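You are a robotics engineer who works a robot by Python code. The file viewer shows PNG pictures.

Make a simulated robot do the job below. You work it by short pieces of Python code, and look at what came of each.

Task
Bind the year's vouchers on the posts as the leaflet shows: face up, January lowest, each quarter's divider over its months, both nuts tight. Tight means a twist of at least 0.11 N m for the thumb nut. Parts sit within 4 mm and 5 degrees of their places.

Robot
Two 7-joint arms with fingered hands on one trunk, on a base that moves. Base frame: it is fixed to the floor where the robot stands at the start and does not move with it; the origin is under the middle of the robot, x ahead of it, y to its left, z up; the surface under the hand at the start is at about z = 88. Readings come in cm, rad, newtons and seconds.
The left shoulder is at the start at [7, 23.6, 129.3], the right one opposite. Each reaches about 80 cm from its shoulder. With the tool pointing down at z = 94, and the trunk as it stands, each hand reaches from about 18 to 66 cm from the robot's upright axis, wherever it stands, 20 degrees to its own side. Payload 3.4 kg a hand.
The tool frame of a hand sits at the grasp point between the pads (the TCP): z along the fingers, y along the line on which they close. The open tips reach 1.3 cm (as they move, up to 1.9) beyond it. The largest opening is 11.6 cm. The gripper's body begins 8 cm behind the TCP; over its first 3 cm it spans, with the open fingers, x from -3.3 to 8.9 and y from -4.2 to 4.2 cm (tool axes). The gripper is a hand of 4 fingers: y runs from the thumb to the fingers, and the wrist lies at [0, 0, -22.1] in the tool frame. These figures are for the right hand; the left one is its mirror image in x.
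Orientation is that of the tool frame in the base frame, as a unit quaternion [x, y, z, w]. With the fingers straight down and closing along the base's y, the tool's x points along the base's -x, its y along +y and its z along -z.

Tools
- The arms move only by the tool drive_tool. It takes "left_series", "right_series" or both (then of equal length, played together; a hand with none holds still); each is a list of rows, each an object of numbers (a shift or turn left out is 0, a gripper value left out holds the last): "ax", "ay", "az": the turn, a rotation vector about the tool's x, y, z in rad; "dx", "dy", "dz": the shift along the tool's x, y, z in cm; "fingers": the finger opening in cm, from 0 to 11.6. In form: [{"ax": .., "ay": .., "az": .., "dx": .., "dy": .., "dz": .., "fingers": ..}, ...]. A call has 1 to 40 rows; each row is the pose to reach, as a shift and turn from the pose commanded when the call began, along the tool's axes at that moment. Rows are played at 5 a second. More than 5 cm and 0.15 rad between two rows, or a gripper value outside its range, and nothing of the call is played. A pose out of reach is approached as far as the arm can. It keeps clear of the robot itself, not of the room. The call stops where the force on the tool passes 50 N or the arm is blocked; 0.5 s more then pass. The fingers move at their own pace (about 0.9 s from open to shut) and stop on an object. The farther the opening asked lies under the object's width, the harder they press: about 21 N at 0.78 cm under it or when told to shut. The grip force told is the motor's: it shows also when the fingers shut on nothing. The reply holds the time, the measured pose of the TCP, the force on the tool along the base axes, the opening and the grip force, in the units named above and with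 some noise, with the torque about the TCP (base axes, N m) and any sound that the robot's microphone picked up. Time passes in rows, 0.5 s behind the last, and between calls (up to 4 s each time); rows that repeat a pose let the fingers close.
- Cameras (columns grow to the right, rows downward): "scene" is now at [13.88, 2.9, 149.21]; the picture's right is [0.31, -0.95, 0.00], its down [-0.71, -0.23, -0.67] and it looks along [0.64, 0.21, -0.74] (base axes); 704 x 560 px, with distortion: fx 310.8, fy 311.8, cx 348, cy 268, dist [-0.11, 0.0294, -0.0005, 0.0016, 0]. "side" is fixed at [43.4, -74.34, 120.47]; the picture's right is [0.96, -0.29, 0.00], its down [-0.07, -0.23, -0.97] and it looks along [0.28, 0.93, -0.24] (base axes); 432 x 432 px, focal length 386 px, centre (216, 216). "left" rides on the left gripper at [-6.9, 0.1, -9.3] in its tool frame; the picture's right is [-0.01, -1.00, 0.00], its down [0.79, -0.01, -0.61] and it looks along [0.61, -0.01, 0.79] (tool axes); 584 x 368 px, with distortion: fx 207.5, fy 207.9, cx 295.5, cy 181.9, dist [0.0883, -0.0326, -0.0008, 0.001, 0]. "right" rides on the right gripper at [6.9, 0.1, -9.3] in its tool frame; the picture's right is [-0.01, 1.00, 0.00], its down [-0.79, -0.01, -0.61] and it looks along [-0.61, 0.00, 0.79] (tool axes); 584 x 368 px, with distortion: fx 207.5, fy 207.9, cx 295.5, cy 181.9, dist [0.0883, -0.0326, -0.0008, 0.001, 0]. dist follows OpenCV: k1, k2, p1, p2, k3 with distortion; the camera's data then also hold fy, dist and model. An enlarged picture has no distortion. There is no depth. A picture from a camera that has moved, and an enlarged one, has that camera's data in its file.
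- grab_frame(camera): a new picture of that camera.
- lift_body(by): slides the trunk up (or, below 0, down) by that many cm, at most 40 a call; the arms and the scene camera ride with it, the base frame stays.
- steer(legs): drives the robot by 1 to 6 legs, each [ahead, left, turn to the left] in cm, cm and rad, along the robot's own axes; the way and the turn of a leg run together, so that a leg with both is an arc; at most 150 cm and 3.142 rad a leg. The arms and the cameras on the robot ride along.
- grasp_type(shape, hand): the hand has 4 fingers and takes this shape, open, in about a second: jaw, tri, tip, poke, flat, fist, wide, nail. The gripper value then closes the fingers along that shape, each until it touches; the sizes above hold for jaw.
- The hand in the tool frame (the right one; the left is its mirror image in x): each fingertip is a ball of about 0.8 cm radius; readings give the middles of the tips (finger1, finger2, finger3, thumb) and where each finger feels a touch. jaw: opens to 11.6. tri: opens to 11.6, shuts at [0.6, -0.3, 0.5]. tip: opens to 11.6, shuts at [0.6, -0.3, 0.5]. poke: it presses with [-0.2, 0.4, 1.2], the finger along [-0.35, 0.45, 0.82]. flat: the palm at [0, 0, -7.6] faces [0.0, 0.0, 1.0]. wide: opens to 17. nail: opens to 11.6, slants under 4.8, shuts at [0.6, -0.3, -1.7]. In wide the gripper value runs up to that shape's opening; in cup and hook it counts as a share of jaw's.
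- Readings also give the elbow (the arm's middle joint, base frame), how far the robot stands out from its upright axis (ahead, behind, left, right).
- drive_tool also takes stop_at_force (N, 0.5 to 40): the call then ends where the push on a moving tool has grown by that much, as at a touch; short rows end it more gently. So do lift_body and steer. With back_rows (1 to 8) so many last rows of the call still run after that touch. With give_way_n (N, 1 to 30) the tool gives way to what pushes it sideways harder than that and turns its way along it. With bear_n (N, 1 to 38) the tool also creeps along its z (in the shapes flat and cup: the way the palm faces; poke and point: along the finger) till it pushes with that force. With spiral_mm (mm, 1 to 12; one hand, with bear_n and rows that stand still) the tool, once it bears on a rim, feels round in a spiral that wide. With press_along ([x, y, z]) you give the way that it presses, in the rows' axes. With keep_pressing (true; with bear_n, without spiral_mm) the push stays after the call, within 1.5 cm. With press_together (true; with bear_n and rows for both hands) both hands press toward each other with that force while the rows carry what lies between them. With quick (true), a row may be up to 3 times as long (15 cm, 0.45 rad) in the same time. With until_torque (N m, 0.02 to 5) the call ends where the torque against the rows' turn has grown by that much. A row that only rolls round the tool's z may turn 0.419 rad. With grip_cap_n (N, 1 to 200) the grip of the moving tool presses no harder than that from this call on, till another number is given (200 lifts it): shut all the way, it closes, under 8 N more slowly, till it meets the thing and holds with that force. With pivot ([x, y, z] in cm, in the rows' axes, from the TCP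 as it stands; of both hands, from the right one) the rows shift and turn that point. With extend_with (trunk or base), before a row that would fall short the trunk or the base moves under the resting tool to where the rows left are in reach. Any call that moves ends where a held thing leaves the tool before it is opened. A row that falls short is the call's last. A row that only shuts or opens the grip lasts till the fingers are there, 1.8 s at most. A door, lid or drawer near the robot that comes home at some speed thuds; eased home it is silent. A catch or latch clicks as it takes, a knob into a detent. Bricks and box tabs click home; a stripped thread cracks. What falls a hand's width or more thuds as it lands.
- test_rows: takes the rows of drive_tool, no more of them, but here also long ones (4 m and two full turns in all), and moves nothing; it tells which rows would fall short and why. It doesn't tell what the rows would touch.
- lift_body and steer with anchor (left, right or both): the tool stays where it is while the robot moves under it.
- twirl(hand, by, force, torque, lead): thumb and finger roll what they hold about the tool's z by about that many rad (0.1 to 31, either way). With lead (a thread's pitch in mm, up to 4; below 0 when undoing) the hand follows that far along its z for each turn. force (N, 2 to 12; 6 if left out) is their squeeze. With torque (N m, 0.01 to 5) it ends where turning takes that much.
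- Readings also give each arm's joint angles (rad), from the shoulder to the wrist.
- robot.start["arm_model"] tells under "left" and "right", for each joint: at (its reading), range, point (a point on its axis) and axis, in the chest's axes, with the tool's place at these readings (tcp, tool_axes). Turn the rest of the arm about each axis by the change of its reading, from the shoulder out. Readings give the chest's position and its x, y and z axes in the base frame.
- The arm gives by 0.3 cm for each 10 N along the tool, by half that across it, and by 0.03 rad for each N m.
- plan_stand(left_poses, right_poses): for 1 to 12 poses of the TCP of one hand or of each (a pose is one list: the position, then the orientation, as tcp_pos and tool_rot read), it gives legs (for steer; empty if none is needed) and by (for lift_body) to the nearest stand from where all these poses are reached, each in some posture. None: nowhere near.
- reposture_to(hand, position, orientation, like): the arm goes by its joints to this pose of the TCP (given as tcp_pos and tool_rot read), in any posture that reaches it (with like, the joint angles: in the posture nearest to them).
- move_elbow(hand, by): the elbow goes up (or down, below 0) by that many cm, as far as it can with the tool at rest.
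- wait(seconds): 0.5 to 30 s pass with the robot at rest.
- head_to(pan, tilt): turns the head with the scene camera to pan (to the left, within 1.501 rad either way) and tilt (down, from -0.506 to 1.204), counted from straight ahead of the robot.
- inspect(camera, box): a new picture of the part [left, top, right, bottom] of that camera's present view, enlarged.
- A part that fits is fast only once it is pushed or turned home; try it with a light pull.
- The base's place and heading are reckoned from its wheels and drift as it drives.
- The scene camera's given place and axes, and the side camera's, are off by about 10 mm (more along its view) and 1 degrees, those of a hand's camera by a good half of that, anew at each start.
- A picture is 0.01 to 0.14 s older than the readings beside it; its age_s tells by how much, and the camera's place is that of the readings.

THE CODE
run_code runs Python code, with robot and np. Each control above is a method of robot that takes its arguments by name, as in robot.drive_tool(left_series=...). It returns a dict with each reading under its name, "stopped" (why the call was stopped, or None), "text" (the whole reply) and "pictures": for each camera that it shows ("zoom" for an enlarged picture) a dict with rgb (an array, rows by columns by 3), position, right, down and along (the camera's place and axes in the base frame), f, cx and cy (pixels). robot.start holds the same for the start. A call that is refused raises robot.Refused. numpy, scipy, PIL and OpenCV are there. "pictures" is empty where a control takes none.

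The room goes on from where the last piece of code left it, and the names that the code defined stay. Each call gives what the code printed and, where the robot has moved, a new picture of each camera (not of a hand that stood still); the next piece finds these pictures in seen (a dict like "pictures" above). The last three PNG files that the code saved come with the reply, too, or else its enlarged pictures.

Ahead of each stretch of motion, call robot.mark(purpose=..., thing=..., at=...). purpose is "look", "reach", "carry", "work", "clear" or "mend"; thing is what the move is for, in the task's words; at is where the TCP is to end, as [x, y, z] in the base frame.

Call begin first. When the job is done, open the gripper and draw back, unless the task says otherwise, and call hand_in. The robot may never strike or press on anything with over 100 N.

Request:
begin()

```text
The code runs in /workdir/runs/start0.
t: 0.0
left_tcp_pos: [37.56, 28.38, 119.71]
left_tool_rot: [0.001, 1.0, 0.0, 0.0]
left_ft_force: [-0.2, -0.1, 0.9]
left_wrist_torque: [0.01, 0.0, -0.03]
left_finger_gap: 11.56
left_finger_force: 0.1
left_shape: jaw
left_fingertips: [[-1.86, 6.64, 0.46], [1.87, 6.62, 0.5], [1.84, -6.6, 0.47], [-1.93, -6.61, 0.52]]
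left_joint angles: [-0.25, 2.08, 0.518, 2.129, 2.107, -1.492, 2.306]
left_elbow: [13.02, 46.75, 142.95]
right_tcp_pos: [56.7, -5.23, 113.49]
right_tool_rot: [0.001, 1.0, -0.001, -0.001]
right_ft_force: [0.7, 0.3, -1.0]
right_wrist_torque: [0.0, 0.0, 0.0]
right_finger_gap: 11.55
right_finger_force: 0.1
right_shape: jaw
right_fingertips: [[1.91, 6.62, 0.52], [-1.88, 6.56, 0.48], [-1.85, -6.54, 0.5], [1.99, -6.58, 0.52]]
right_joint angles: [1.552, 0.169, -1.299, 1.03, -1.73, 1.789, 2.412]
right_elbow: [34.65, -25.52, 129.71]
trunk travel left (down, up): [-80.0, 14.0]
robot x, y, heading: [-0.39, 0.24, 0.005]
stands out: [61.7, 26.3, 54.6, 32.8]
chest position: [0.44, 0.02, 129.37]
chest axes: [[1.0, 0.0, -0.0028], [0.0, 1.0, -0.001], [0.0028, 0.001, 1.0]]
head pan, tilt: [0.314, 0.836]
at 0 s; pictures: scene, right, left, side
```

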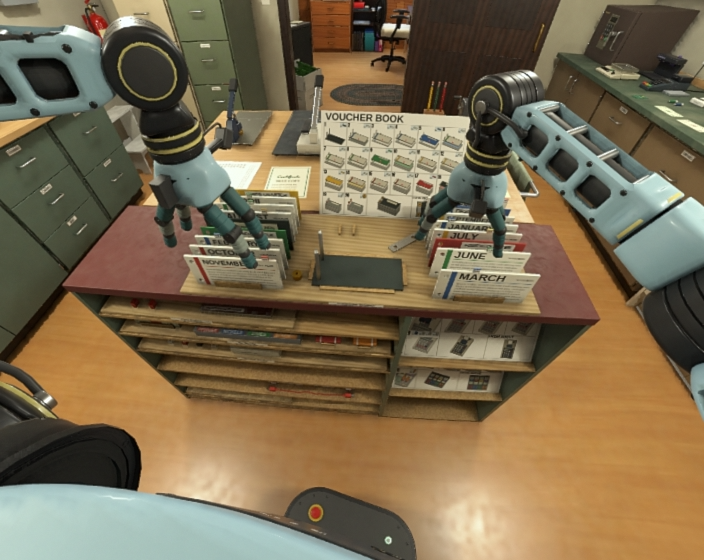

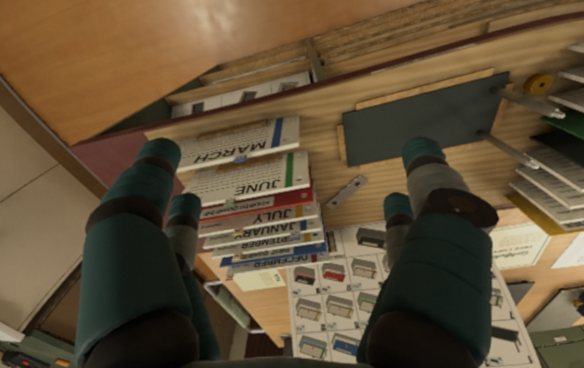

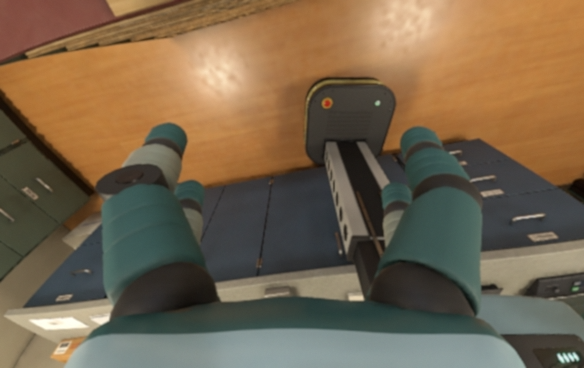

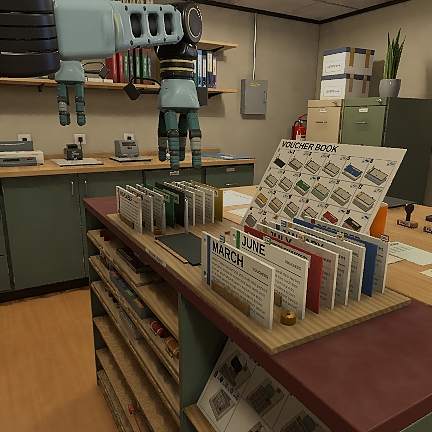

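```python
from PIL import Image
import cv2
print(robot.start.keys())
def save(p,name):
    Image.fromarray(np.asarray(p['rgb']).astype('uint8')).save(name)
r=robot.inspect(camera='scene',box=[315,105,475,225]); print(r['text']); z=r['pictures']['zoom']; print({k:v for k,v in z.items() if k!='rgb'}, z['rgb'].shape); save(z,'a.png')
r=robot.inspect(camera='scene',box=[280,205,430,305]); z=r['pictures']['zoom']; save(z,'b.png')
r=robot.inspect(camera='side',box=[240,135,410,250]); z=r['pictures']['zoom']; save(z,'c.png')
```

```text
dict_keys(['stopped', 'text', 't', 'left_tcp_pos', 'left_tool_rot', 'left_ft_force', 'left_wrist_torque', 'left_finger_gap', 'left_finger_force', 'left_shape', 'left_fingertips', 'left_joint angles', 'left_elbow', 'right_tcp_pos', 'right_tool_rot', 'right_ft_force', 'right_wrist_torque', 'right_finger_gap', 'right_finger_force', 'right_shape', 'right_fingertips', 'right_joint angles', 'right_elbow', 'trunk travel left (down, up)', 'robot x, y, heading', 'stands out', 'chest position', 'chest axes', 'head pan, tilt', 'pictures', 'arm_model'])
4.22 times; it has an f, cx and cy of its own
{'position': array([ 13.88,   2.9 , 149.21]), 'right': array([ 3.087e-01, -9.512e-01,  1.000e-04]), 'down': array([-0.7081, -0.2299, -0.6677]), 'along': array([ 0.6351,  0.206 , -0.7445]), 'f': 1311.0, 'cx': 144.3, 'cy': 730.5, 'age_s': 0.026} (563, 704, 3)
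at 0 s; pictures: a.png, b.png, c.png
```

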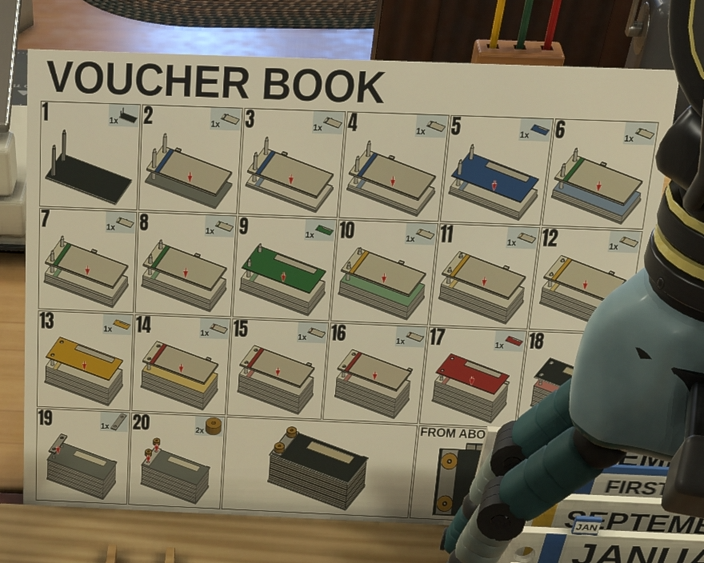

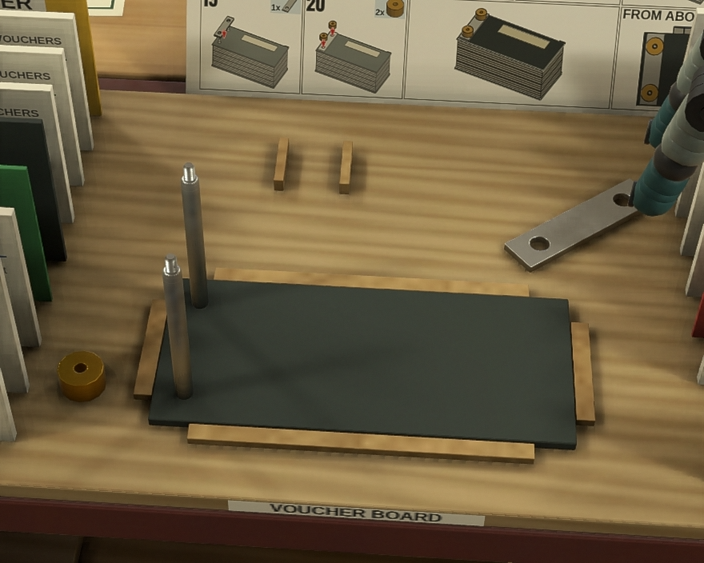

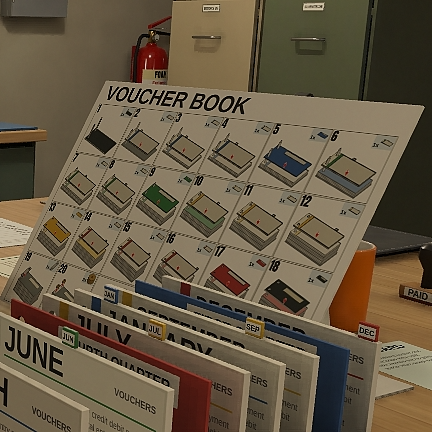

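```python
def zoom(cam,box,name):
    z=robot.inspect(camera=cam,box=box)['pictures']['zoom']; save(z,name); return z
zl=zoom('scene',[180,175,320,300],'a.png')
zr=zoom('scene',[410,195,550,315],'b.png')
zs=zoom('side',[190,205,400,350],'c.png')
```

```text
at 0 s; pictures: a.png, b.png, c.png
```

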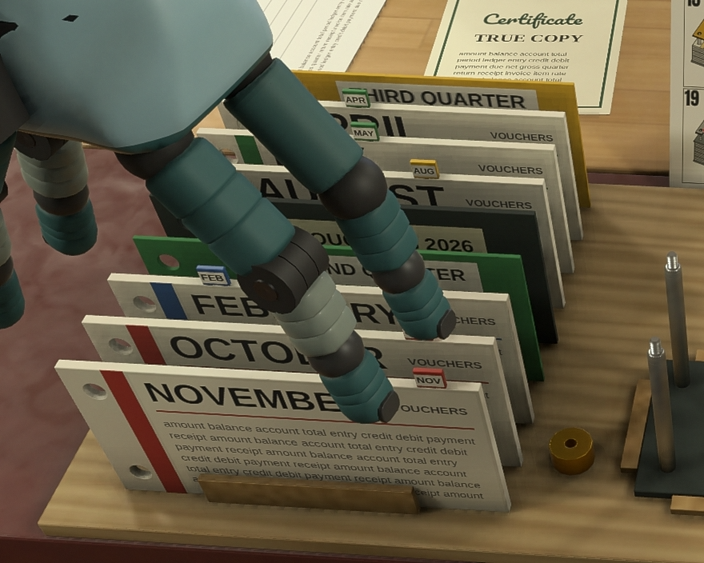

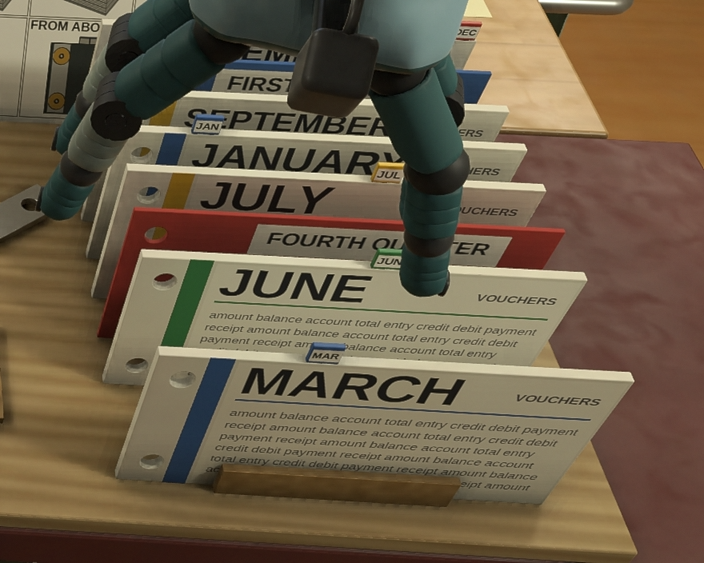

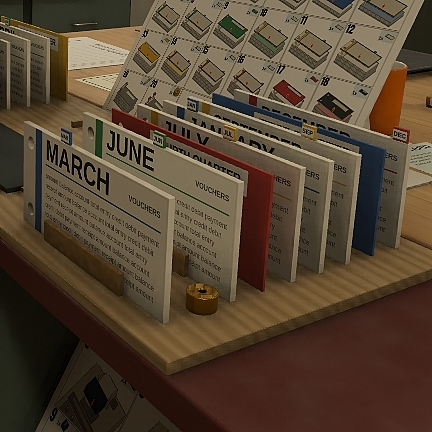

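```python
z1=zoom('side',[105,165,235,275],'a.png')
z2=zoom('right',[160,100,380,290],'b.png')
z3=zoom('right',[440,30,584,240],'c.png')
```

```text
at 0 s; pictures: a.png, b.png, c.png
```

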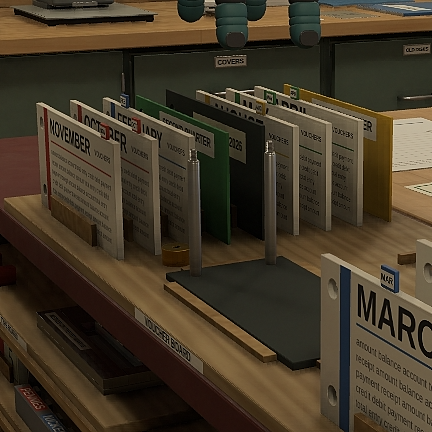

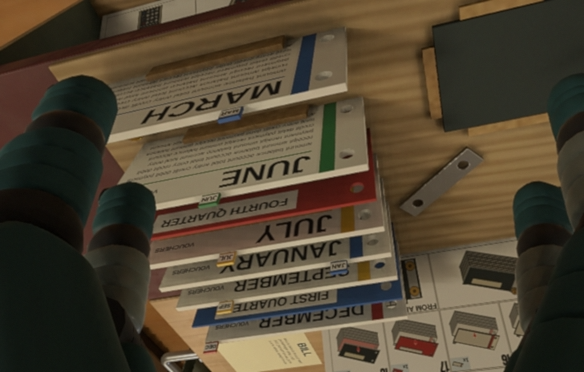

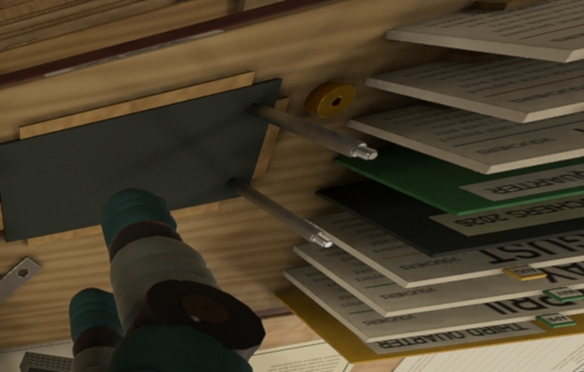

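```python
from scipy.spatial.transform import Rotation as Rot
from scipy.optimize import least_squares
from PIL import ImageDraw
import pickle, json
for k,p in robot.start['pictures'].items(): print(k,{a:b for a,b in p.items() if a!='rgb'})
print(json.dumps(robot.start['arm_model'],default=lambda o:o.tolist()))
def camR(p): return np.stack([p['right'],p['down'],p['along']],1).astype(float)
def ray(p,u,v):
    if p.get('dist') is not None and np.any(np.array(p['dist'])!=0):
        K=np.array([[p['f'],0,p['cx']],[0,p.get('fy',p['f']),p['cy']],[0,0,1.]])
        xy=cv2.undistortPointsIter(np.array([[[u,v]]],float),K,np.array(p['dist'],float),None,None,(3,100,1e-9))[0,0]
    else: xy=np.array([(u-p['cx'])/p['f'],(v-p['cy'])/p.get('fy',p['f'])])
    d=camR(p)@np.array([xy[0],xy[1],1.]); return np.array(p['position'],float),d/np.linalg.norm(d)
def proj(p,X):
    X=np.atleast_2d(np.array(X,float)); c=(X-p['position'])@camR(p)
    K=np.array([[p['f'],0,p['cx']],[0,p.get('fy',p['f']),p['cy']],[0,0,1.]])
    d=np.array(p['dist'],float) if p.get('dist') is not None else np.zeros(5)
    return cv2.projectPoints(c.reshape(-1,1,3),np.zeros(3),np.zeros(3),K,d)[0].reshape(-1,2)
def onz(p,u,v,z):
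    o,d=ray(p,u,v); return o+d*(z-o[2])/d[2]
def tri(obs):
    A=np.zeros((3,3));b=np.zeros(3);rs=[ray(*o) for o in obs]
    for o,d in rs:
        M=np.eye(3)-np.outer(d,d);A+=M;b+=M@o
    X=np.linalg.solve(A,b); return X,[round(float(np.linalg.norm(np.cross(X-o,d))),2) for o,d in rs]
np.set_printoptions(precision=2,suppress=True,linewidth=160)
zA=zoom('scene',[288,215,418,305],'a.png')
zB=zoom('side',[140,200,215,275],'b.png')
zC=zoom('right',[460,55,584,185],'c.png')
for z in (zA,zB,zC): print({a:b for a,b in z.items() if a!='rgb'},z['rgb'].shape)
```

```text
scene {'position': array([ 13.88,   2.9 , 149.21]), 'right': array([ 3.087e-01, -9.512e-01,  1.000e-04]), 'down': array([-0.7081, -0.2299, -0.6677]), 'along': array([ 0.6351,  0.206 , -0.7445]), 'f': 310.8, 'cx': 348.0, 'cy': 268.0, 'fy': 311.8, 'dist': array([-0.11  ,  0.0294, -0.0005,  0.0016,  0.    ]), 'model': 'radial', 'age_s': 0.026}
right {'position': array([ 49.87,  -4.94, 122.77]), 'right': array([ 0.0095,  0.9999, -0.0013]), 'down': array([ 0.7952, -0.0068,  0.6063]), 'along': array([ 0.6063, -0.0068, -0.7953]), 'f': 207.5, 'cx': 295.5, 'cy': 181.9, 'fy': 207.9, 'dist': array([ 0.0883, -0.0326, -0.0008,  0.001 ,  0.    ]), 'model': 'radial', 'age_s': 0.039}
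left {'position': array([ 44.35,  28.53, 129.03]), 'right': array([ 8.1e-03, -1.0e+00,  9.0e-04]), 'down': array([-0.795 , -0.0059,  0.6066]), 'along': array([-0.6065, -0.0057, -0.795 ]), 'f': 207.5, 'cx': 295.5, 'cy': 181.9, 'fy': 207.9, 'dist': array([ 0.0883, -0.0326, -0.0008,  0.001 ,  0.    ]), 'model': 'radial', 'age_s': 0.024}
side {'position': array([ 43.4 , -74.34, 120.47]), 'right': array([ 0.9577, -0.2878,  0.    ]), 'down': array([-0.0691, -0.2299, -0.9707]), 'along': array([ 0.2794,  0.9297, -0.2401]), 'f': 386.4, 'cx': 216.0, 'cy': 216.0, 'age_s': 0.033}
{"left": {"at": [-0.24958, 2.08113, 0.51854, 2.12965, 2.10574, -1.49191, 2.30558], "range": [[-1.15192, 2.96706], [-0.40143, 2.56563], [-2.56563, 2.56563], [0.03491, 2.51327], [-2.86234, 2.86234], [-2.00713, 2.00713], [-3.00197, 3.00197]], "point": [[6.64, 16.78, 0.05], [6.64, 23.47, 0.05], [7.62, 30.63, 3.95], [12.62, 46.63, 13.62], [21.54, 41.9, 14.35], [36.82, 28.12, 12.78], [36.85, 28.12, 7.28]], "axis": [[0.0, -1.0, -0.001], [0.9697, 0.0003, -0.2443], [-0.1193, -0.8721, -0.4745], [0.2954, 0.4251, -0.8556], [-0.7404, 0.6678, 0.0762], [-0.67, -0.7424, -0.0042], [-0.0048, -0.0013, 1.0]], "slides": [false, false, false, false, false, false, false], "tcp": [36.93, 28.15, -9.36], "tool_axes": [[-1.0, -0.0005, -0.0048], [-0.0005, 1.0, 0.0013], [0.0048, 0.0013, -1.0]]}, "right": {"at": [1.55142, 0.16982, -1.29905, 1.03044, -1.72945, 1.78896, 2.41205], "range": [[-1.15192, 2.96706], [-0.40143, 2.56563], [-2.56563, 2.56563], [0.03491, 2.51327], [-2.86234, 2.86234], [-2.00713, 2.00713], [-3.00197, 3.00197]], "point": [[6.64, -17.05, 0.01], [6.64, -23.74, 0.0], [14.72, -25.13, -0.13], [34.07, -25.65, 0.32], [42.56, -20.4, 2.02], [55.99, -5.4, 6.56], [56.01, -5.39, 1.06]], "axis": [[0.0, -1.0, -0.001], [-0.0166, 0.001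, -0.9999], [0.9855, -0.169, -0.0166], [-0.0294, -0.2656, 0.9636], [0.6504, 0.7269, 0.2202], [-0.7448, 0.6673, -0.0027], [0.0046, 0.001, -1.0]], "slides": [false, false, false, false, false, false, false], "tcp": [56.09, -5.38, -15.58], "tool_axes": [[-1.0, 0.0009, -0.0046], [0.0009, 1.0, 0.0011], [0.0046, 0.001, -1.0]]}}
{'position': array([ 13.88,   2.9 , 149.21]), 'right': array([ 0.31, -0.95,  0.  ]), 'down': array([-0.71, -0.23, -0.67]), 'along': array([ 0.64,  0.21, -0.74]), 'f': 1670.4, 'cx': 324.9, 'cy': 324.8, 'age_s': 0.026} (563, 704, 3)
{'position': array([ 43.4 , -74.34, 120.47]), 'right': array([ 0.96, -0.29,  0.  ]), 'down': array([-0.07, -0.23, -0.97]), 'along': array([ 0.28,  0.93, -0.24]), 'f': 2225.9, 'cx': 437.8, 'cy': 92.2, 'age_s': 0.033} (432, 432, 3)
{'position': array([ 49.87,  -4.94, 122.77]), 'right': array([ 0.01,  1.  , -0.  ]), 'down': array([ 0.8 , -0.01,  0.61]), 'along': array([ 0.61, -0.01, -0.8 ]), 'f': 622.6, 'cx': -355.2, 'cy': 362.4, 'age_s': 0.039} (372, 584, 3)
at 0 s; pictures: a.png, b.png, c.png
```

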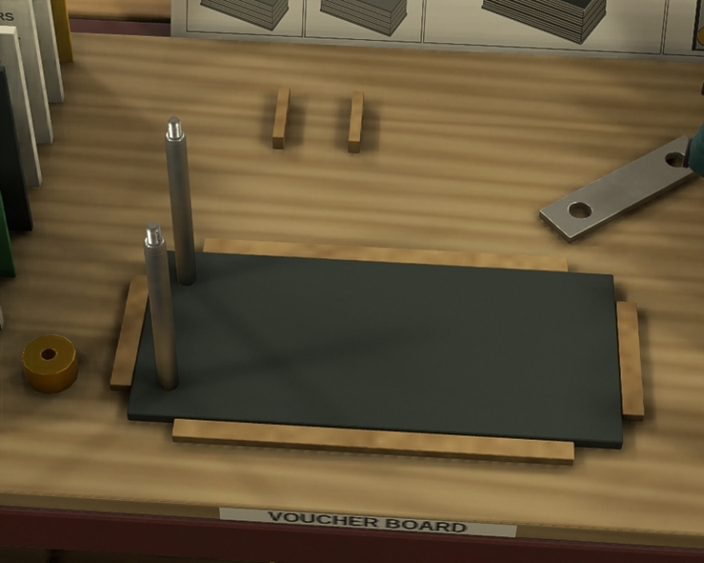

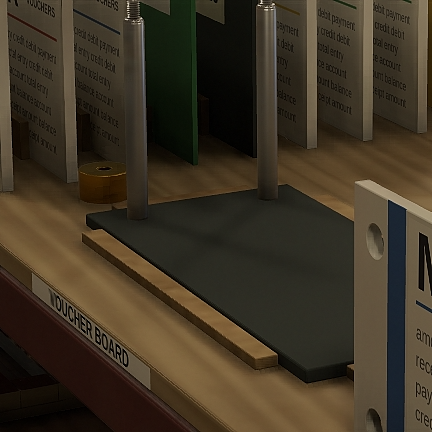

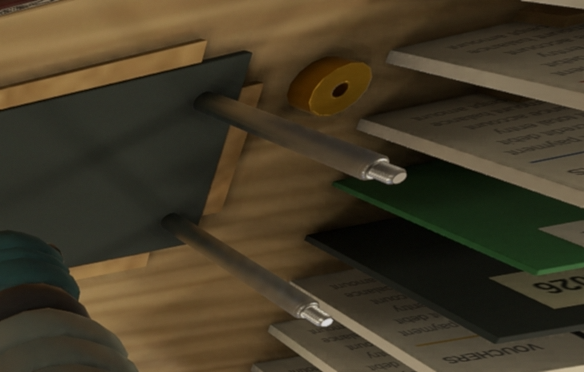

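```python
zD=zoom('side',[140,195,212,267],'a.png')
zE=zoom('side',[195,220,285,335],'b.png')
zF=zoom('right',[150,100,330,215],'c.png')
for z in (zD,zE,zF): print({a:b for a,b in z.items() if a in('f','cx','cy')},z['rgb'].shape)
```

```text
{'f': 2318.6, 'cx': 456.0, 'cy': 126.0} (432, 432, 3)
{'f': 1451.7, 'cx': 125.8, 'cy': -15.0} (432, 432, 3)
{'f': 681.4, 'cx': 466.9, 'cy': 264.0} (372, 584, 3)
at 0 s; pictures: a.png, b.png, c.png
```

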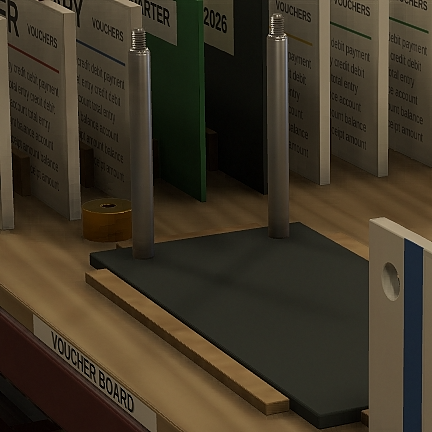

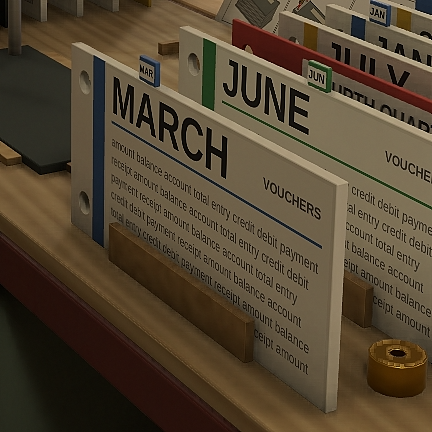

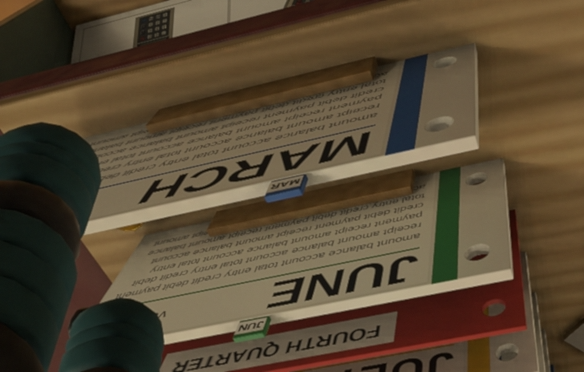

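```python
zG=zoom('scene',[425,222,545,312],'a.png')
zH=zoom('right',[310,55,520,220],'b.png')
zI=zoom('scene',[318,160,448,222],'c.png')
for z in (zG,zH,zI): print({a:b for a,b in z.items() if a in('f','cx','cy')},z['rgb'].shape)
```

```text
{'f': 1708.0, 'cx': -425.5, 'cy': 286.9} (563, 704, 3)
{'f': 479.6, 'cx': 30.9, 'cy': 284.5} (372, 584, 3)
{'f': 1648.2, 'cx': 161.7, 'cy': 695.4} (563, 704, 3)
at 0 s; pictures: a.png, b.png, c.png
```

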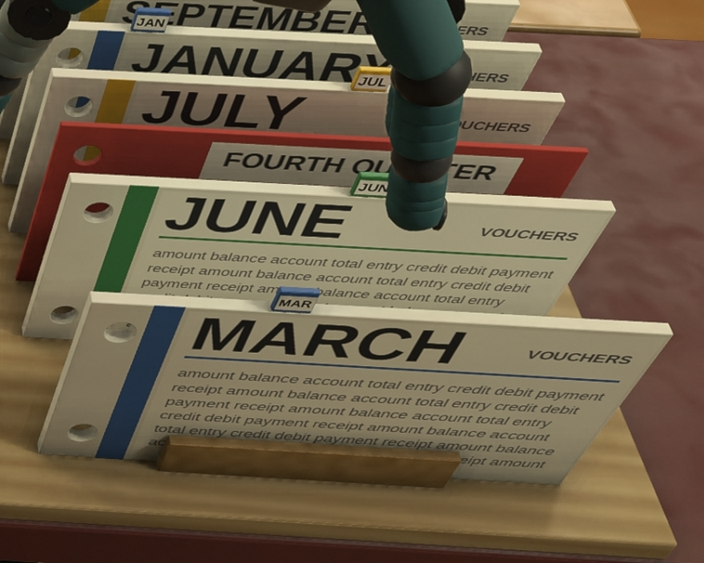

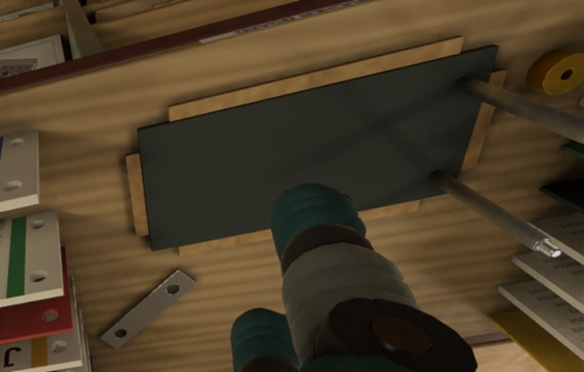

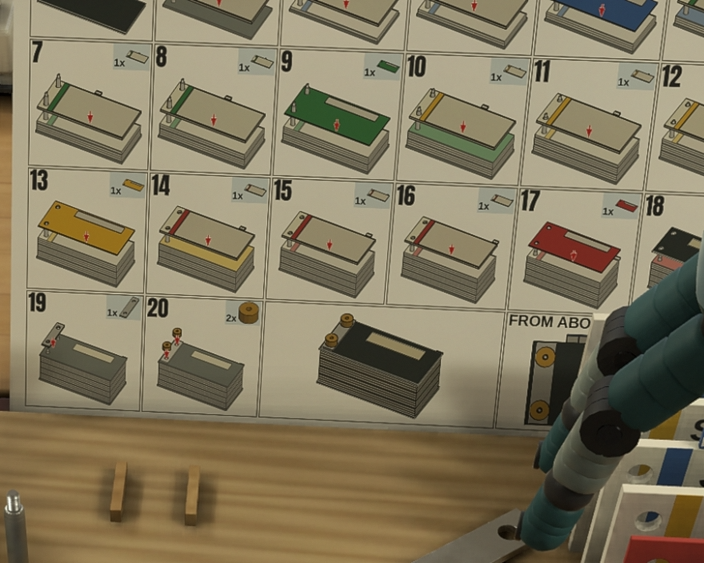

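```python
def corr(p,c):
    q=dict(p); R=camR(p); R2=R@Rot.from_rotvec(c[3:6]).as_matrix()
    q['position']=np.array(p['position'])+R@c[:3]; q['right'],q['down'],q['along']=R2[:,0],R2[:,1],R2[:,2]; return q
camof={'A':('scene',zA),'G':('scene',zG),'D':('side',zD),'E':('side',zE),'C':('right',zC),'H':('right',zH),'F':('right',zF)}
O={'p1t':dict(A=(154,229),D=(139,31),C=(400,176)),'p2t':dict(A=(174,121),D=(277,15),C=(327,322)),
'p1b':dict(A=(167,384),D=(143,254),C=(204,102),H=(463,84)),'p2b':dict(A=(186,280),D=(279,234),C=(172,222),H=(437,178)),
'bNL':dict(A=(128,414),D=(90,254),C=(251,53),H=(498,46)),'bNR':dict(A=(622,441),D=(322,415),H=(138,129)),'bFR':dict(A=(613,275),H=(152,250)),
'nut1':dict(A=(49,353),D=(108,205),C=(340,89)),
'mTL':dict(G=(89,302),E=(72,44),F=(478,137)),'mTR':dict(G=(673,334),E=(336,183)),'mH2':dict(G=(120,332),E=(84,80),F=(440,124)),'mH1':dict(G=(83,432),E=(83,202),F=(446,62)),
'mBL':dict(G=(38,452),E=(72,224),F=(476,44)),'mBR':dict(G=(559,484),E=(326,412)),
'jTL':dict(G=(70,182),E=(180,28),F=(512,268)),'jH2':dict(G=(98,211),E=(193,64),F=(478,252)),'jH1':dict(G=(63,314),F=(477,178)),
'barA':dict(A=(580,210),H=(174,289)),'barB':dict(A=(676,159),H=(121,333))}
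names=list(O); X0=np.array([tri([(camof[k][1],*uv) for k,uv in O[n].items()])[0] for n in names])
cn=['scene','side','right']; sig={'scene':[.7,.7,1.2,.012,.012,.012],'side':[.7,.7,1.2,.012,.012,.012],'right':[.4,.4,.6,.007,.007,.007]}
def res(x):
    C={c:x[6*i:6*i+6] for i,c in enumerate(cn)}; X=x[18:].reshape(-1,3); r=[]
    for n,P in zip(names,X):
        for k,uv in O[n].items():
            c,p=camof[k]; r+=list((proj(corr(p,C[c]),P)[0]-uv)/1.5)
    for c in cn: r+=list(C[c]/sig[c])
    D=dict(zip(names,X))
    for a,b in (('p1t','p1b'),('p2t','p2b')): r+=list((D[a]-D[b])[:2]/0.05)
    for a,b in (('bNL','bNR'),('bNL','bFR'),('p1t','p2t'),('mTL','mTR'),('mTL','jTL'),('barA','barB')): r.append((D[a][2]-D[b][2])/0.05)
    return np.array(r)
s=least_squares(res,np.r_[np.zeros(18),X0.ravel()]); print(s.cost)
C0={c:s.x[6*i:6*i+6] for i,c in enumerate(cn)}; D0=dict(zip(names,s.x[18:].reshape(-1,3)))
np.set_printoptions(precision=3)
print(C0)
for n in names: print(n,D0[n])
v=D0['bNL']-D0['bNR']; print('yaw',np.arctan2(-v[0],v[1]),np.linalg.norm(v)); v=D0['mTL']-D0['mTR']; print('yaw',np.arctan2(-v[0],v[1]),np.linalg.norm(v))
print(np.linalg.norm(D0['p1t']-D0['p2t']),np.linalg.norm(D0['bNR']-D0['bFR']),np.linalg.norm(D0['mH1']-D0['mH2']),np.linalg.norm(D0['barA']-D0['barB']))
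```

```text
14.348643411702703
{'scene': array([ 0.785,  0.014, -0.372, -0.008,  0.011,  0.007]), 'side': array([-0.036,  0.055, -0.331, -0.003,  0.003, -0.008]), 'right': array([ 0.288, -0.035, -0.007, -0.   , -0.   , -0.003])}
p1t [ 58.572  23.237 100.077]
p2t [ 65.051  24.786 100.094]
p1b [58.569 23.254 89.935]
p2b [65.039 24.804 89.939]
bNL [56.396 24.409 89.779]
bNR [61.667  2.641 89.761]
bFR [71.587  4.988 89.784]
nut1 [57.876 28.804 90.76 ]
mTL [61.714 -4.369 99.15 ]
mTR [ 66.734 -25.979  99.173]
mH2 [61.933 -5.891 97.604]
mH1 [61.924 -5.891 90.932]
mBL [61.72  -4.411 89.105]
mBR [ 66.743 -25.969  89.175]
jTL [68.121 -2.888 99.142]
jH2 [68.423 -4.366 97.531]
jH1 [68.255 -4.338 91.065]
barA [75.328  7.405 90.058]
barB [80.532  3.389 90.059]
yaw 0.23757775379162185 22.39652954402618
yaw 0.22824694572125898 22.185263777531645
6.661495564387495 10.194446794207241 6.671787272896994 6.573171303652683
at 0 s; pictures: none, as the robot has not moved
```

```python
import time
YAW=0.232; P1=D0['p1b'].copy(); P1[2]=0
def toT(X): return Rot.from_euler('z',-YAW).apply(np.array(X)-P1)
for n in names: print(n,toT(D0[n]))
cl=corr(zl,C0['scene']); cr=corr(zr,C0['scene']); cg=corr(zG,C0['scene']); cs=corr(robot.start['pictures']['scene'],C0['scene'])
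print('left rack top right front corners')
for n,uv in dict(NOV=(476,394),OCT=(493,345),FEB=(508,300),Q2=(520,257),COV=(534,214),AUG=(544,183),MAY=(555,149),APR=(565,117),Q3=(574,86)).items(): print(n,toT(onz(cl,*uv,99.15)))
for n,uv in dict(NOV=(55,367),OCT=(82,322),FEB=(108,281),Q2=(134,239)).items(): print(n,'L',toT(onz(cl,*uv,99.15)))
print('right rack')
for n,uv in dict(MAR=(634,382),JUN=(587,280),Q4=(565,233),JUL=(546,191),JAN=(527,150),SEP=(508,111),Q1=(491,75),DEC=(479,42)).items(): print(n,toT(onz(cr,*uv,99.15)))
print('counter',[toT(onz(cs,*uv,88)) for uv in ((65,287),(598,320),(340,309))])
print('board',toT(onz(cl,38,527,89.2)),toT(onz(cr,636,555,89.2)),toT(onz(cs,350,215,89.2)))
print('floor edge',[toT(onz(cs,*uv,0)) for uv in ((188,402),(482,422))])
for h in (5,10,15,20,25): print('base front',h,onz(cs,320,488,h),onz(cs,395,510,h))
# finger shape from the right camera, plane x_tool=+1.9
p=robot.start['pictures']['right']; Rt=Rot.from_quat(robot.start['right_tool_rot']); t=np.array(robot.start['right_tcp_pos'])
def intool(p,u,v,x):
    o,d=ray(p,u,v); o=Rt.inv().apply(o-t); d=Rt.inv().apply(d); return o+d*(x-o[0])/d[0]
for uv in ((163,152),(182,150),(176,175),(170,205),(166,225),(175,290),(421,153),(403,150),(407,175),(412,205),(405,230),(385,270)): print(uv,intool(p,*uv,1.9))
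z=zoom('scene',[150,140,280,275],'a.png'); z=zoom('right',[60,120,300,368],'b.png'); z=zoom('left',[290,60,420,260],'c.png')
```

```text
p1t [ -0.002  -0.018 100.077]
p2t [  6.66    0.001 100.094]
p1b [ 0.     0.    89.935]
p2b [ 6.652  0.02  89.939]
bNL [-1.85   1.623 89.779]
bNR [ -1.725 -20.773  89.761]
bFR [  8.47  -20.77   89.784]
nut1 [ 0.601  5.561 90.76 ]
mTL [ -3.291 -27.606  99.15 ]
mTR [ -3.374 -49.791  99.173]
mH2 [ -3.427 -29.138  97.604]
mH1 [ -3.437 -29.136  90.932]
mBL [ -3.294 -27.648  89.105]
mBR [ -3.363 -49.784  89.175]
jTL [  3.285 -27.638  99.142]
jH2 [  3.239 -29.146  97.531]
jH1 [  3.082 -29.08   91.065]
barA [ 12.665 -19.278  90.058]
barB [ 16.806 -24.383  90.059]
left rack top right front corners
NOV [-3.473  8.683 99.15 ]
OCT [ 0.021  8.579 99.15 ]
FEB [ 3.442  8.509 99.15 ]
Q2 [ 6.912  8.568 99.15 ]
COV [10.617  8.516 99.15 ]
AUG [13.441  8.482 99.15 ]
MAY [16.699  8.441 99.15 ]
APR [19.93   8.422 99.15 ]
Q3 [23.221  8.446 99.15 ]
NOV L [-3.195 30.672 99.15 ]
OCT L [ 0.113 30.666 99.15 ]
FEB L [ 3.319 30.584 99.15 ]
Q2 L [ 6.803 30.531 99.15 ]
right rack
MAR [ -3.413 -49.783  99.15 ]
JUN [  3.278 -49.798  99.15 ]
Q4 [  6.672 -49.788  99.15 ]
JUL [  9.896 -49.814  99.15 ]
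JAN [ 13.231 -49.815  99.15 ]
SEP [ 16.587 -49.764  99.15 ]
Q1 [ 19.864 -49.746  99.15 ]
DEC [ 23.046 -49.942  99.15 ]
counter [array([-6.656, 69.165, 88.   ]), array([ -6.657, -68.918,  88.   ]), array([-7.215, -5.835, 88.   ])]
board [-6.264 34.437 89.2  ] [ -6.317 -53.593  89.2  ] [26.272 -6.014 89.2  ]
floor edge [array([-7.901, 69.181,  0.   ]), array([ -6.514, -69.963,   0.   ])]
base front 5 [22.125 15.707  5.   ] [ 23.618 -14.215   5.   ]
base front 10 [21.84  15.235 10.   ] [ 23.281 -13.652  10.   ]
base front 15 [21.554 14.763 15.   ] [ 22.944 -13.088  15.   ]
base front 20 [21.269 14.291 20.   ] [ 22.607 -12.524  20.   ]
base front 25 [20.984 13.82  25.   ] [ 22.27  -11.961  25.   ]
(163, 152) [ 1.9   -6.01  -0.432]
(182, 150) [ 1.9   -5.23  -0.232]
(176, 175) [ 1.9   -4.593 -2.298]
(170, 205) [ 1.9   -4.008 -4.039]
(166, 225) [ 1.9   -3.71  -4.912]
(175, 290) [ 1.9   -2.545 -6.848]
(421, 153) [ 1.9    5.979 -0.691]
(403, 150) [ 1.9    5.308 -0.382]
(407, 175) [ 1.9    4.657 -2.401]
(412, 205) [ 1.9    4.103 -4.109]
(405, 230) [ 1.9    3.441 -5.161]
(385, 270) [ 1.9    2.435 -6.406]
at 0 s; pictures: a.png, b.png, c.png
```

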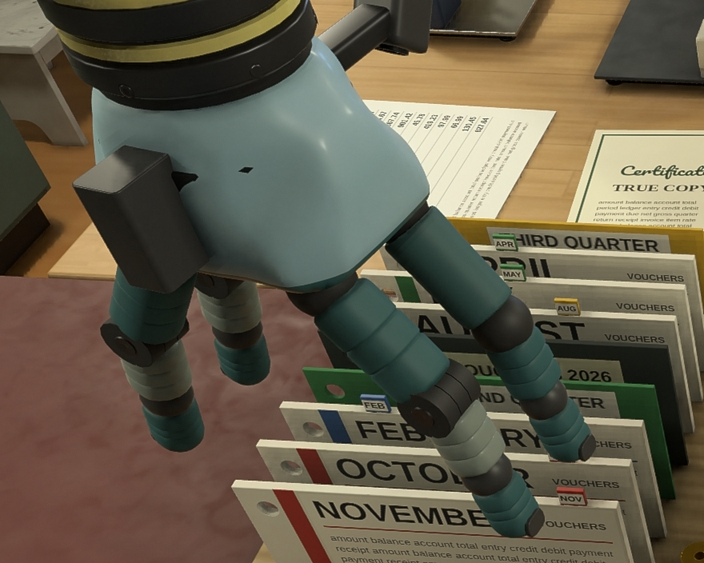

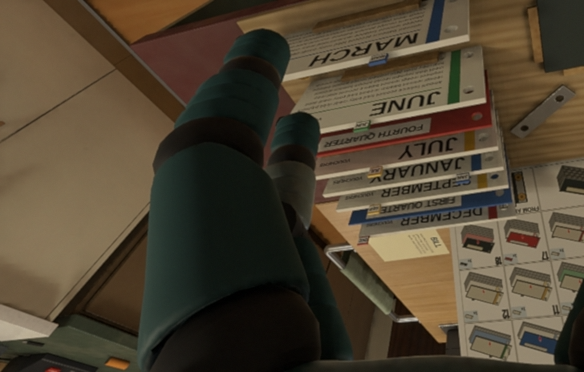

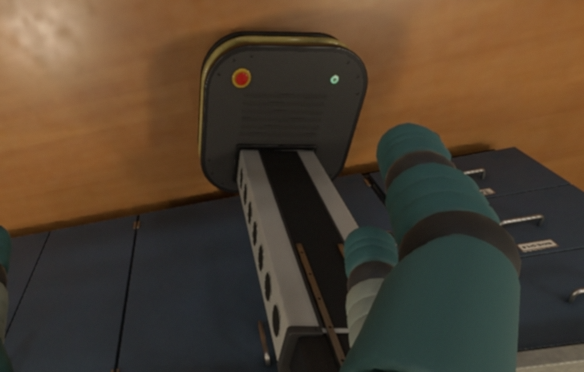

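```python
AM=robot.start['arm_model']
def fk(h,q,full=False):
    m=AM[h]; R=np.eye(3); t=np.zeros(3); pts=[];axs=[]
    for i in range(7):
        a=np.array(m['axis'][i]);a=a/np.linalg.norm(a); p=np.array(m['point'][i])
        pts.append(R@p+t); axs.append(R@a)
        Ri=Rot.from_rotvec(a*(q[i]-m['at'][i])).as_matrix()
        t=R@(p-Ri@p)+t; R=R@Ri
    P=R@np.array(m['tcp'])+t; Q=R@np.array(m['tool_axes']).T
    return (P,Q,np.array(pts),np.array(axs)) if full else (P,Q)
def ik(h,P,Q,q0,it=150,center=0.03):
    rg=np.array(AM[h]['range']); q=np.array(q0,float); mid=rg.mean(1); hw=(rg[:,1]-rg[:,0])/2
    for k in range(it):
        p,R,pts,axs=fk(h,q,True)
        e=np.r_[(P-p)/30,Rot.from_matrix(Q@R.T).as_rotvec()]
        J=np.vstack([np.cross(axs,p-pts).T/30,axs.T])
        Ji=J.T@np.linalg.inv(J@J.T+1e-4*np.eye(6))
        g=-((q-mid)/hw)**5/hw*center*10*(k<it-15)
        dq=Ji@e+(np.eye(7)-Ji@J)@g; dq*=min(1,0.25/max(1e-9,abs(dq).max()))
        q=np.clip(q+dq,rg[:,0],rg[:,1])
    p,R,pts,axs=fk(h,q,True)
    return q,np.linalg.norm(P-p)+30*np.linalg.norm(Rot.from_matrix(Q@R.T).as_rotvec()),pts[3],np.min(np.minimum(q-rg[:,0],rg[:,1]-q))
def Rdown(sy): # z down, y along sy*u
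    y=np.array([sy,0,0.]);z=np.array([0,0,-1.]);return np.stack([np.cross(y,z),y,z],1)
def pitch(a): return Rot.from_rotvec([0,a,0]).as_matrix()
chest=np.array([-37.6,-9.5,129.4]); tau=np.radians(25)
rng=np.random.default_rng(0)
def seq(h,sy):
    sg=1 if h=='left' else -1
    Rd=Rdown(sy); cc=np.array([5,-9.5,108.]); up=np.array([np.sin(tau),0,np.cos(tau)])
    return [('place hi',np.array([3.3,-10,103]),Rd),('place lo',np.array([3.3,-14,91]),Rd),('take',cc,pitch(-(np.pi/2-tau))@Rd),('place hi',np.array([3.3,-6,103]),Rd),
     ('pick far',np.array([23.6,-9.5+sg*26,98.5]),Rd),('lift far',np.array([23.6,-9.5+sg*26,110.5]),Rd),('give',cc+up*4.3+[0,sg*4,0],pitch(tau)@Rd),('give',cc+up*4.3+[0,-sg*4,0],pitch(tau)@Rd),('pick near',np.array([-3,-9.5+sg*26,98.5]),Rd),('lift near',np.array([-3,-9.5+sg*26,110.5]),Rd)]
for h in ('right','left'):
  for sy in (1,-1):
    q0=np.array(robot.start[h+'_joint angles'])
    for flip in (0,1):
        q=q0.copy()
        if flip: q[4]-=np.sign(q[4])*np.pi;q[5]*=-1;q[6]-=np.pi
        print(h,'sy',sy,'flip',flip)
        best=None
        for j7 in (-2,0,2):
            qq=q.copy();qq[6]=j7; s0=seq(h,sy)[0]; o=ik(h,s0[1]-chest,s0[2],qq)
            if best is None or o[1]<best[1]-0.01: best=o
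        q=best[0]
        for n,P,Q in seq(h,sy):
            q,e,el,mg=ik(h,P-chest,Q,q); print('  %-10s'%n,np.round(q,2),'err %.1f'%e,'elbow',np.round(el+chest),'margin %.2f'%mg)
```

```text
rr 0.0 elbow [ -6. -42. 123.] margin 0.73
  take       [ 1.99 -0.08 -2.22  2.22 -2.45  1.63 -0.63] err 0.0 elbow [ -6. -29. 139.] margin 0.30
  place hi   [ 1.65  0.17 -1.78  1.62 -1.5   1.37 -1.71] err 0.0 elbow [ -4. -35. 131.] margin 0.57
  pick far   [ 1.44  0.47 -1.64  0.81 -1.57  1.4  -2.79] err 0.0 elbow [ -5. -43. 126.] margin 0.21
  lift far   [ 1.69  0.5  -1.7   0.87 -1.44  1.58 -2.77] err 0.0 elbow [ -6. -44. 132.] margin 0.23
  give       [ 1.78  0.21 -1.83  1.18 -0.94  1.72 -2.2 ] err 0.0 elbow [ -4. -36. 135.] margin 0.28
  give       [ 1.72 -0.08 -1.77  0.87 -0.96  1.77 -2.19] err 0.0 elbow [ -4. -28. 133.] margin 0.24
  pick near  [ 1.24  1.31 -1.55  2.28 -1.83  1.41 -2.15] err 0.0 elbow [-22. -59. 126.] margin 0.23
  lift near  [ 1.66  1.34 -1.55  2.33 -1.48  1.64 -2.15] err 0.0 elbow [-22. -59. 130.] margin 0.19
right sy 1 flip 1
  place hi   [ 1.6   0.32 -1.73  1.74  1.57 -1.42  1.42] err 0.0 elbow [ -4. -39. 130.] margin 0.59
  place lo   [ 1.22  0.43 -1.68  1.7   1.22 -1.37  1.32] err 0.0 elbow [ -7. -42. 120.] margin 0.64
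  take       [ 0.47  0.26 -1.27  2.22 -0.56 -1.73  1.12] err 0.0 elbow [-18. -38. 106.] margin 0.27
  place hi   [ 1.58  0.18 -1.72  1.62  1.58 -1.43  1.44] err 0.0 elbow [ -4. -35. 129.] margin 0.58
  pick far   [ 1.37  0.47 -1.48  0.81  1.44 -1.45  0.34] err 0.0 elbow [ -6. -43. 125.] margin 0.56
  lift far   [ 1.65  0.5  -1.62  0.87  1.63 -1.61  0.37] err 0.0 elbow [ -6. -44. 131.] margin 0.40
  give       [ 1.72  0.22 -1.73  1.18  2.12 -1.77  0.97] err 0.0 elbow [ -4. -36. 133.] margin 0.24
  give       [ 1.67 -0.08 -1.66  0.87  2.07 -1.82  0.98] err 0.0 elbow [ -4. -28. 132.] margin 0.19
  pick near  [ 1.17  1.31 -1.47  2.28  1.31 -1.42  0.99] err 0.0 elbow [-22. -59. 126.] margin 0.23
  lift near  [ 1.64  1.34 -1.53  2.33  1.66 -1.64  0.99] err 0.0 elbow [-22. -59. 130.] margin 0.19
right sy -1 flip 0
  place hi   [ 1.66  0.31 -1.8   1.74 -1.52  1.36  1.42] err 0.0 elbow [ -4. -39. 131.] margin 0.64
  place lo   [ 1.31  0.41 -1.78  1.7  -1.85  1.29  1.35] err 0.0 elbow [ -6. -42. 122.] margin 0.71
  take       [ 1.88  0.   -2.17  2.22 -2.54  1.7   2.41] err 0.0 elbow [ -4. -31. 136.] margin 0.30
  place hi   [ 1.65  0.17 -1.78  1.62 -1.5   1.37  1.43] err 0.0 elbow [ -4. -35. 131.] margin 0.57
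  pick far   [ 1.44  0.47 -1.64  0.81 -1.57  1.4   0.35] err 0.0 elbow [ -5. -43. 126.] margin 0.61
  lift far   [ 1.7   0.5  -1.74  0.88 -1.41  1.57  0.37] err 0.0 elbow [ -6. -44. 132.] margin 0.44
  give       [ 1.82  0.2  -1.88  1.18 -0.9   1.7   0.92] err 0.0 elbow [ -4. -36. 135.] margin 0.31
  give       [ 1.74 -0.09 -1.81  0.87 -0.92  1.76  0.94] err 0.0 elbow [ -4. -28. 133.] margin 0.25
  pick near  [ 1.22  1.31 -1.53  2.28 -1.83  1.41  0.99] err 0.0 elbow [-22. -59. 126.] margin 0.23
  lift near  [ 1.67  1.34 -1.56  2.33 -1.48  1.64  0.99] err 0.0 elbow [-22. -59. 130.] margin 0.19
right sy -1 flip 1
  place hi   [ 1.6   0.32 -1.73  1.74  1.57 -1.42 -1.72] err 0.0 elbow [ -4. -39. 130.] margin 0.59
  place lo   [ 1.24  0.42 -1.7   1.7   1.23 -1.35 -1.81] err 0.0 elbow [ -6. -42. 121.] margin 0.66
  take       [ 1.64  0.14 -2.05  2.22  0.4  -1.82 -0.95] err 0.0 elbow [ -4. -35. 130.] margin 0.18
  place hi   [ 1.59  0.18 -1.72  1.62  1.58 -1.43 -1.7 ] err 0.0 elbow [ -4. -35. 129.] margin 0.58
  pick far   [ 1.39  0.47 -1.52  0.81  1.48 -1.44 -2.8 ] err 0.0 elbow [ -6. -43. 125.] margin 0.21
  lift far   [ 1.64  0.5  -1.61  0.88  1.62 -1.61 -2.77] err 0.0 elbow [ -6. -44. 131.] margin 0.23
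  give       [ 1.7   0.22 -1.7   1.18  2.09 -1.78 -2.16] err 0.0 elbow [ -4. -36. 133.] margin 0.22
  give       [ 1.65 -0.07 -1.64  0.87  2.04 -1.82 -2.15] err 0.0 elbow [ -4. -28. 132.] margin 0.18
  pick near  [ 1.2   1.31 -1.5   2.28  1.31 -1.42 -2.15] err 0.0 elbow [-22. -59. 126.] margin 0.23
  lift near  [ 1.63  1.34 -1.52  2.33  1.66 -1.65 -2.15] err 0.0 elbow [-22. -59. 130.] margin 0.19
left sy 1 flip 0
  place hi   [-1.15  2.57  1.14  1.82  1.8  -1.16  1.43] err 22.5 elbow [ -8.  27. 138.] margin 0.00
  place lo   [-1.15  2.57  0.97  1.78  1.63 -0.91  1.59] err 40.5 elbow [ -8.  27. 138.] margin 0.00
  take       [-1.15  2.57  1.03  2.41  0.49 -1.92  2.43] err 37.7 elbow [ -8.  27. 138.] margin 0.00
  place hi   [-1.15  2.57  1.1   1.87  1.79 -1.15  1.37] err 15.2 elbow [ -8.  27. 138.] margin 0.00
  pick far   [-1.15  2.57  0.68  0.97  2.29 -1.08  0.29] err 21.3 elbow [ -8.  27. 137.] margin 0.00
  lift far   [-1.15  2.57  0.93  0.92  2.12 -1.39  0.32] err 11.3 elbow [ -8.  27. 138.] margin 0.00
  give       [-1.15  2.57  1.19  1.32  2.31 -1.62  0.93] err 22.3 elbow [ -8.  27. 138.] margin 0.00
  give       [-1.15  2.57  1.24  1.27  2.34 -1.57  1.03] err 34.4 elbow [ -8.  27. 139.] margin 0.00
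  pick near  [-0.8   2.16  0.37  2.28  1.57 -0.93  1.05] err 0.0 elbow [-18.  36. 139.] margin 0.23
  lift near  [-0.41  2.04  0.44  2.33  1.88 -1.27  0.9 ] err 0.0 elbow [-23.  38. 141.] margin 0.19
left sy 1 flip 1
  place hi   [-1.15  2.57  1.14  1.82 -1.35  1.16 -1.71] err 22.5 elbow [ -8.  27. 138.] margin 0.00
  place lo   [-1.15  2.57  0.97  1.78 -1.52  0.91 -1.55] err 40.5 elbow [ -8.  27. 138.] margin 0.00
  take       [-1.15  2.57  1.03  2.41 -2.65  1.92 -0.71] err 37.8 elbow [ -8.  27. 138.] margin 0.00
  place hi   [-1.15  2.57  1.1   1.87 -1.35  1.15 -1.77] err 15.2 elbow [ -8.  27. 138.] margin 0.00
  pick far   [-1.15  2.57  0.68  0.97 -0.85  1.08 -2.86] err 21.3 elbow [ -8.  27. 137.] margin 0.00
  lift far   [-1.15  2.57  0.93  0.92 -1.02  1.39 -2.82] err 11.4 elbow [ -8.  27. 138.] margin 0.00
  give       [-1.15  2.57  1.19  1.32 -0.83  1.62 -2.21] err 22.4 elbow [ -8.  27. 138.] margin 0.00
  give       [-1.15  2.57  1.23  1.27 -0.8   1.57 -2.11] err 34.4 elbow [ -8.  27. 139.] margin 0.00
  pick near  [-0.79  2.17  0.36  2.28 -1.57  0.92 -2.09] err 0.0 elbow [-18.  36. 139.] margin 0.23
  lift near  [-0.41  2.05  0.43  2.33 -1.26  1.27 -2.24] err 0.0 elbow [-23.  38. 141.] margin 0.19
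left sy -1 flip 0
  place hi   [-1.15  2.57  1.14  1.82  1.8  -1.16 -1.71] err 22.5 elbow [ -8.  27. 138.] margin 0.00
  place lo   [-1.15  2.57  0.97  1.78  1.63 -0.91 -1.55] err 40.5 elbow [ -8.  27. 138.] margin 0.00
  take       [-1.15  2.57  1.03  2.41  0.49 -1.92 -0.71] err 37.7 elbow [ -8.  27. 138.] margin 0.00
  place hi   [-1.15  2.57  1.1   1.87  1.79 -1.15 -1.77] err 15.2 elbow [ -8.  27. 138.] margin 0.00
  pick far   [-1.15  2.57  0.68  0.97  2.28 -1.08 -2.86] err 21.3 elbow [ -8.  27. 137.] margin 0.00
  lift far   [-1.15  2.57  0.93  0.92  2.12 -1.39 -2.82] err 11.4 elbow [ -8.  27. 138.] margin 0.00
  give       [-1.15  2.57  1.19  1.32  2.31 -1.62 -2.21] err 22.4 elbow [ -8.  27. 138.] margin 0.00
  give       [-1.15  2.57  1.24  1.27  2.34 -1.57 -2.11] err 34.4 elbow [ -8.  27. 139.] margin 0.00
  pick near  [-0.8   2.16  0.37  2.28  1.57 -0.93 -2.09] err 0.0 elbow [-18.  36. 139.] margin 0.23
  lift near  [-0.43  2.02  0.46  2.33  1.87 -1.29 -2.23] err 0.0 elbow [-23.  38. 140.] margin 0.19
left sy -1 flip 1
  place hi   [-1.15  2.57  1.14  1.82 -1.35  1.16  1.43] err 22.5 elbow [ -8.  27. 138.] margin 0.00
  place lo   [-1.15  2.57  0.97  1.78 -1.51  0.91  1.59] err 40.5 elbow [ -8.  27. 138.] margin 0.00
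  take       [-1.15  2.57  1.03  2.41 -2.65  1.92  2.43] err 37.8 elbow [ -8.  27. 138.] margin 0.00
  place hi   [-1.15  2.57  1.1   1.87 -1.35  1.15  1.37] err 15.2 elbow [ -8.  27. 138.] margin 0.00
  pick far   [-1.15  2.57  0.68  0.97 -0.85  1.08  0.28] err 21.3 elbow [ -8.  27. 137.] margin 0.00
  lift far   [-1.15  2.57  0.92  0.92 -1.01  1.39  0.32] err 11.4 elbow [ -8.  27. 138.] margin 0.00
  give       [-1.15  2.57  1.19  1.32 -0.83  1.62  0.93] err 22.4 elbow [ -8.  27. 138.] margin 0.00
  give       [-1.15  2.57  1.23  1.27 -0.8   1.57  1.03] err 34.4 elbow [ -8.  27. 139.] margin 0.00
  pick near  [-0.79  2.17  0.36  2.28 -1.56  0.92  1.05] err 0.0 elbow [-18.  36. 139.] margin 0.23
  lift near  [-0.38  2.07  0.4   2.33 -1.24  1.24  0.89] err 0.0 elbow [-23.  37. 142.] margin 0.19
at 0 s; pictures: none, as the robot has not moved
```

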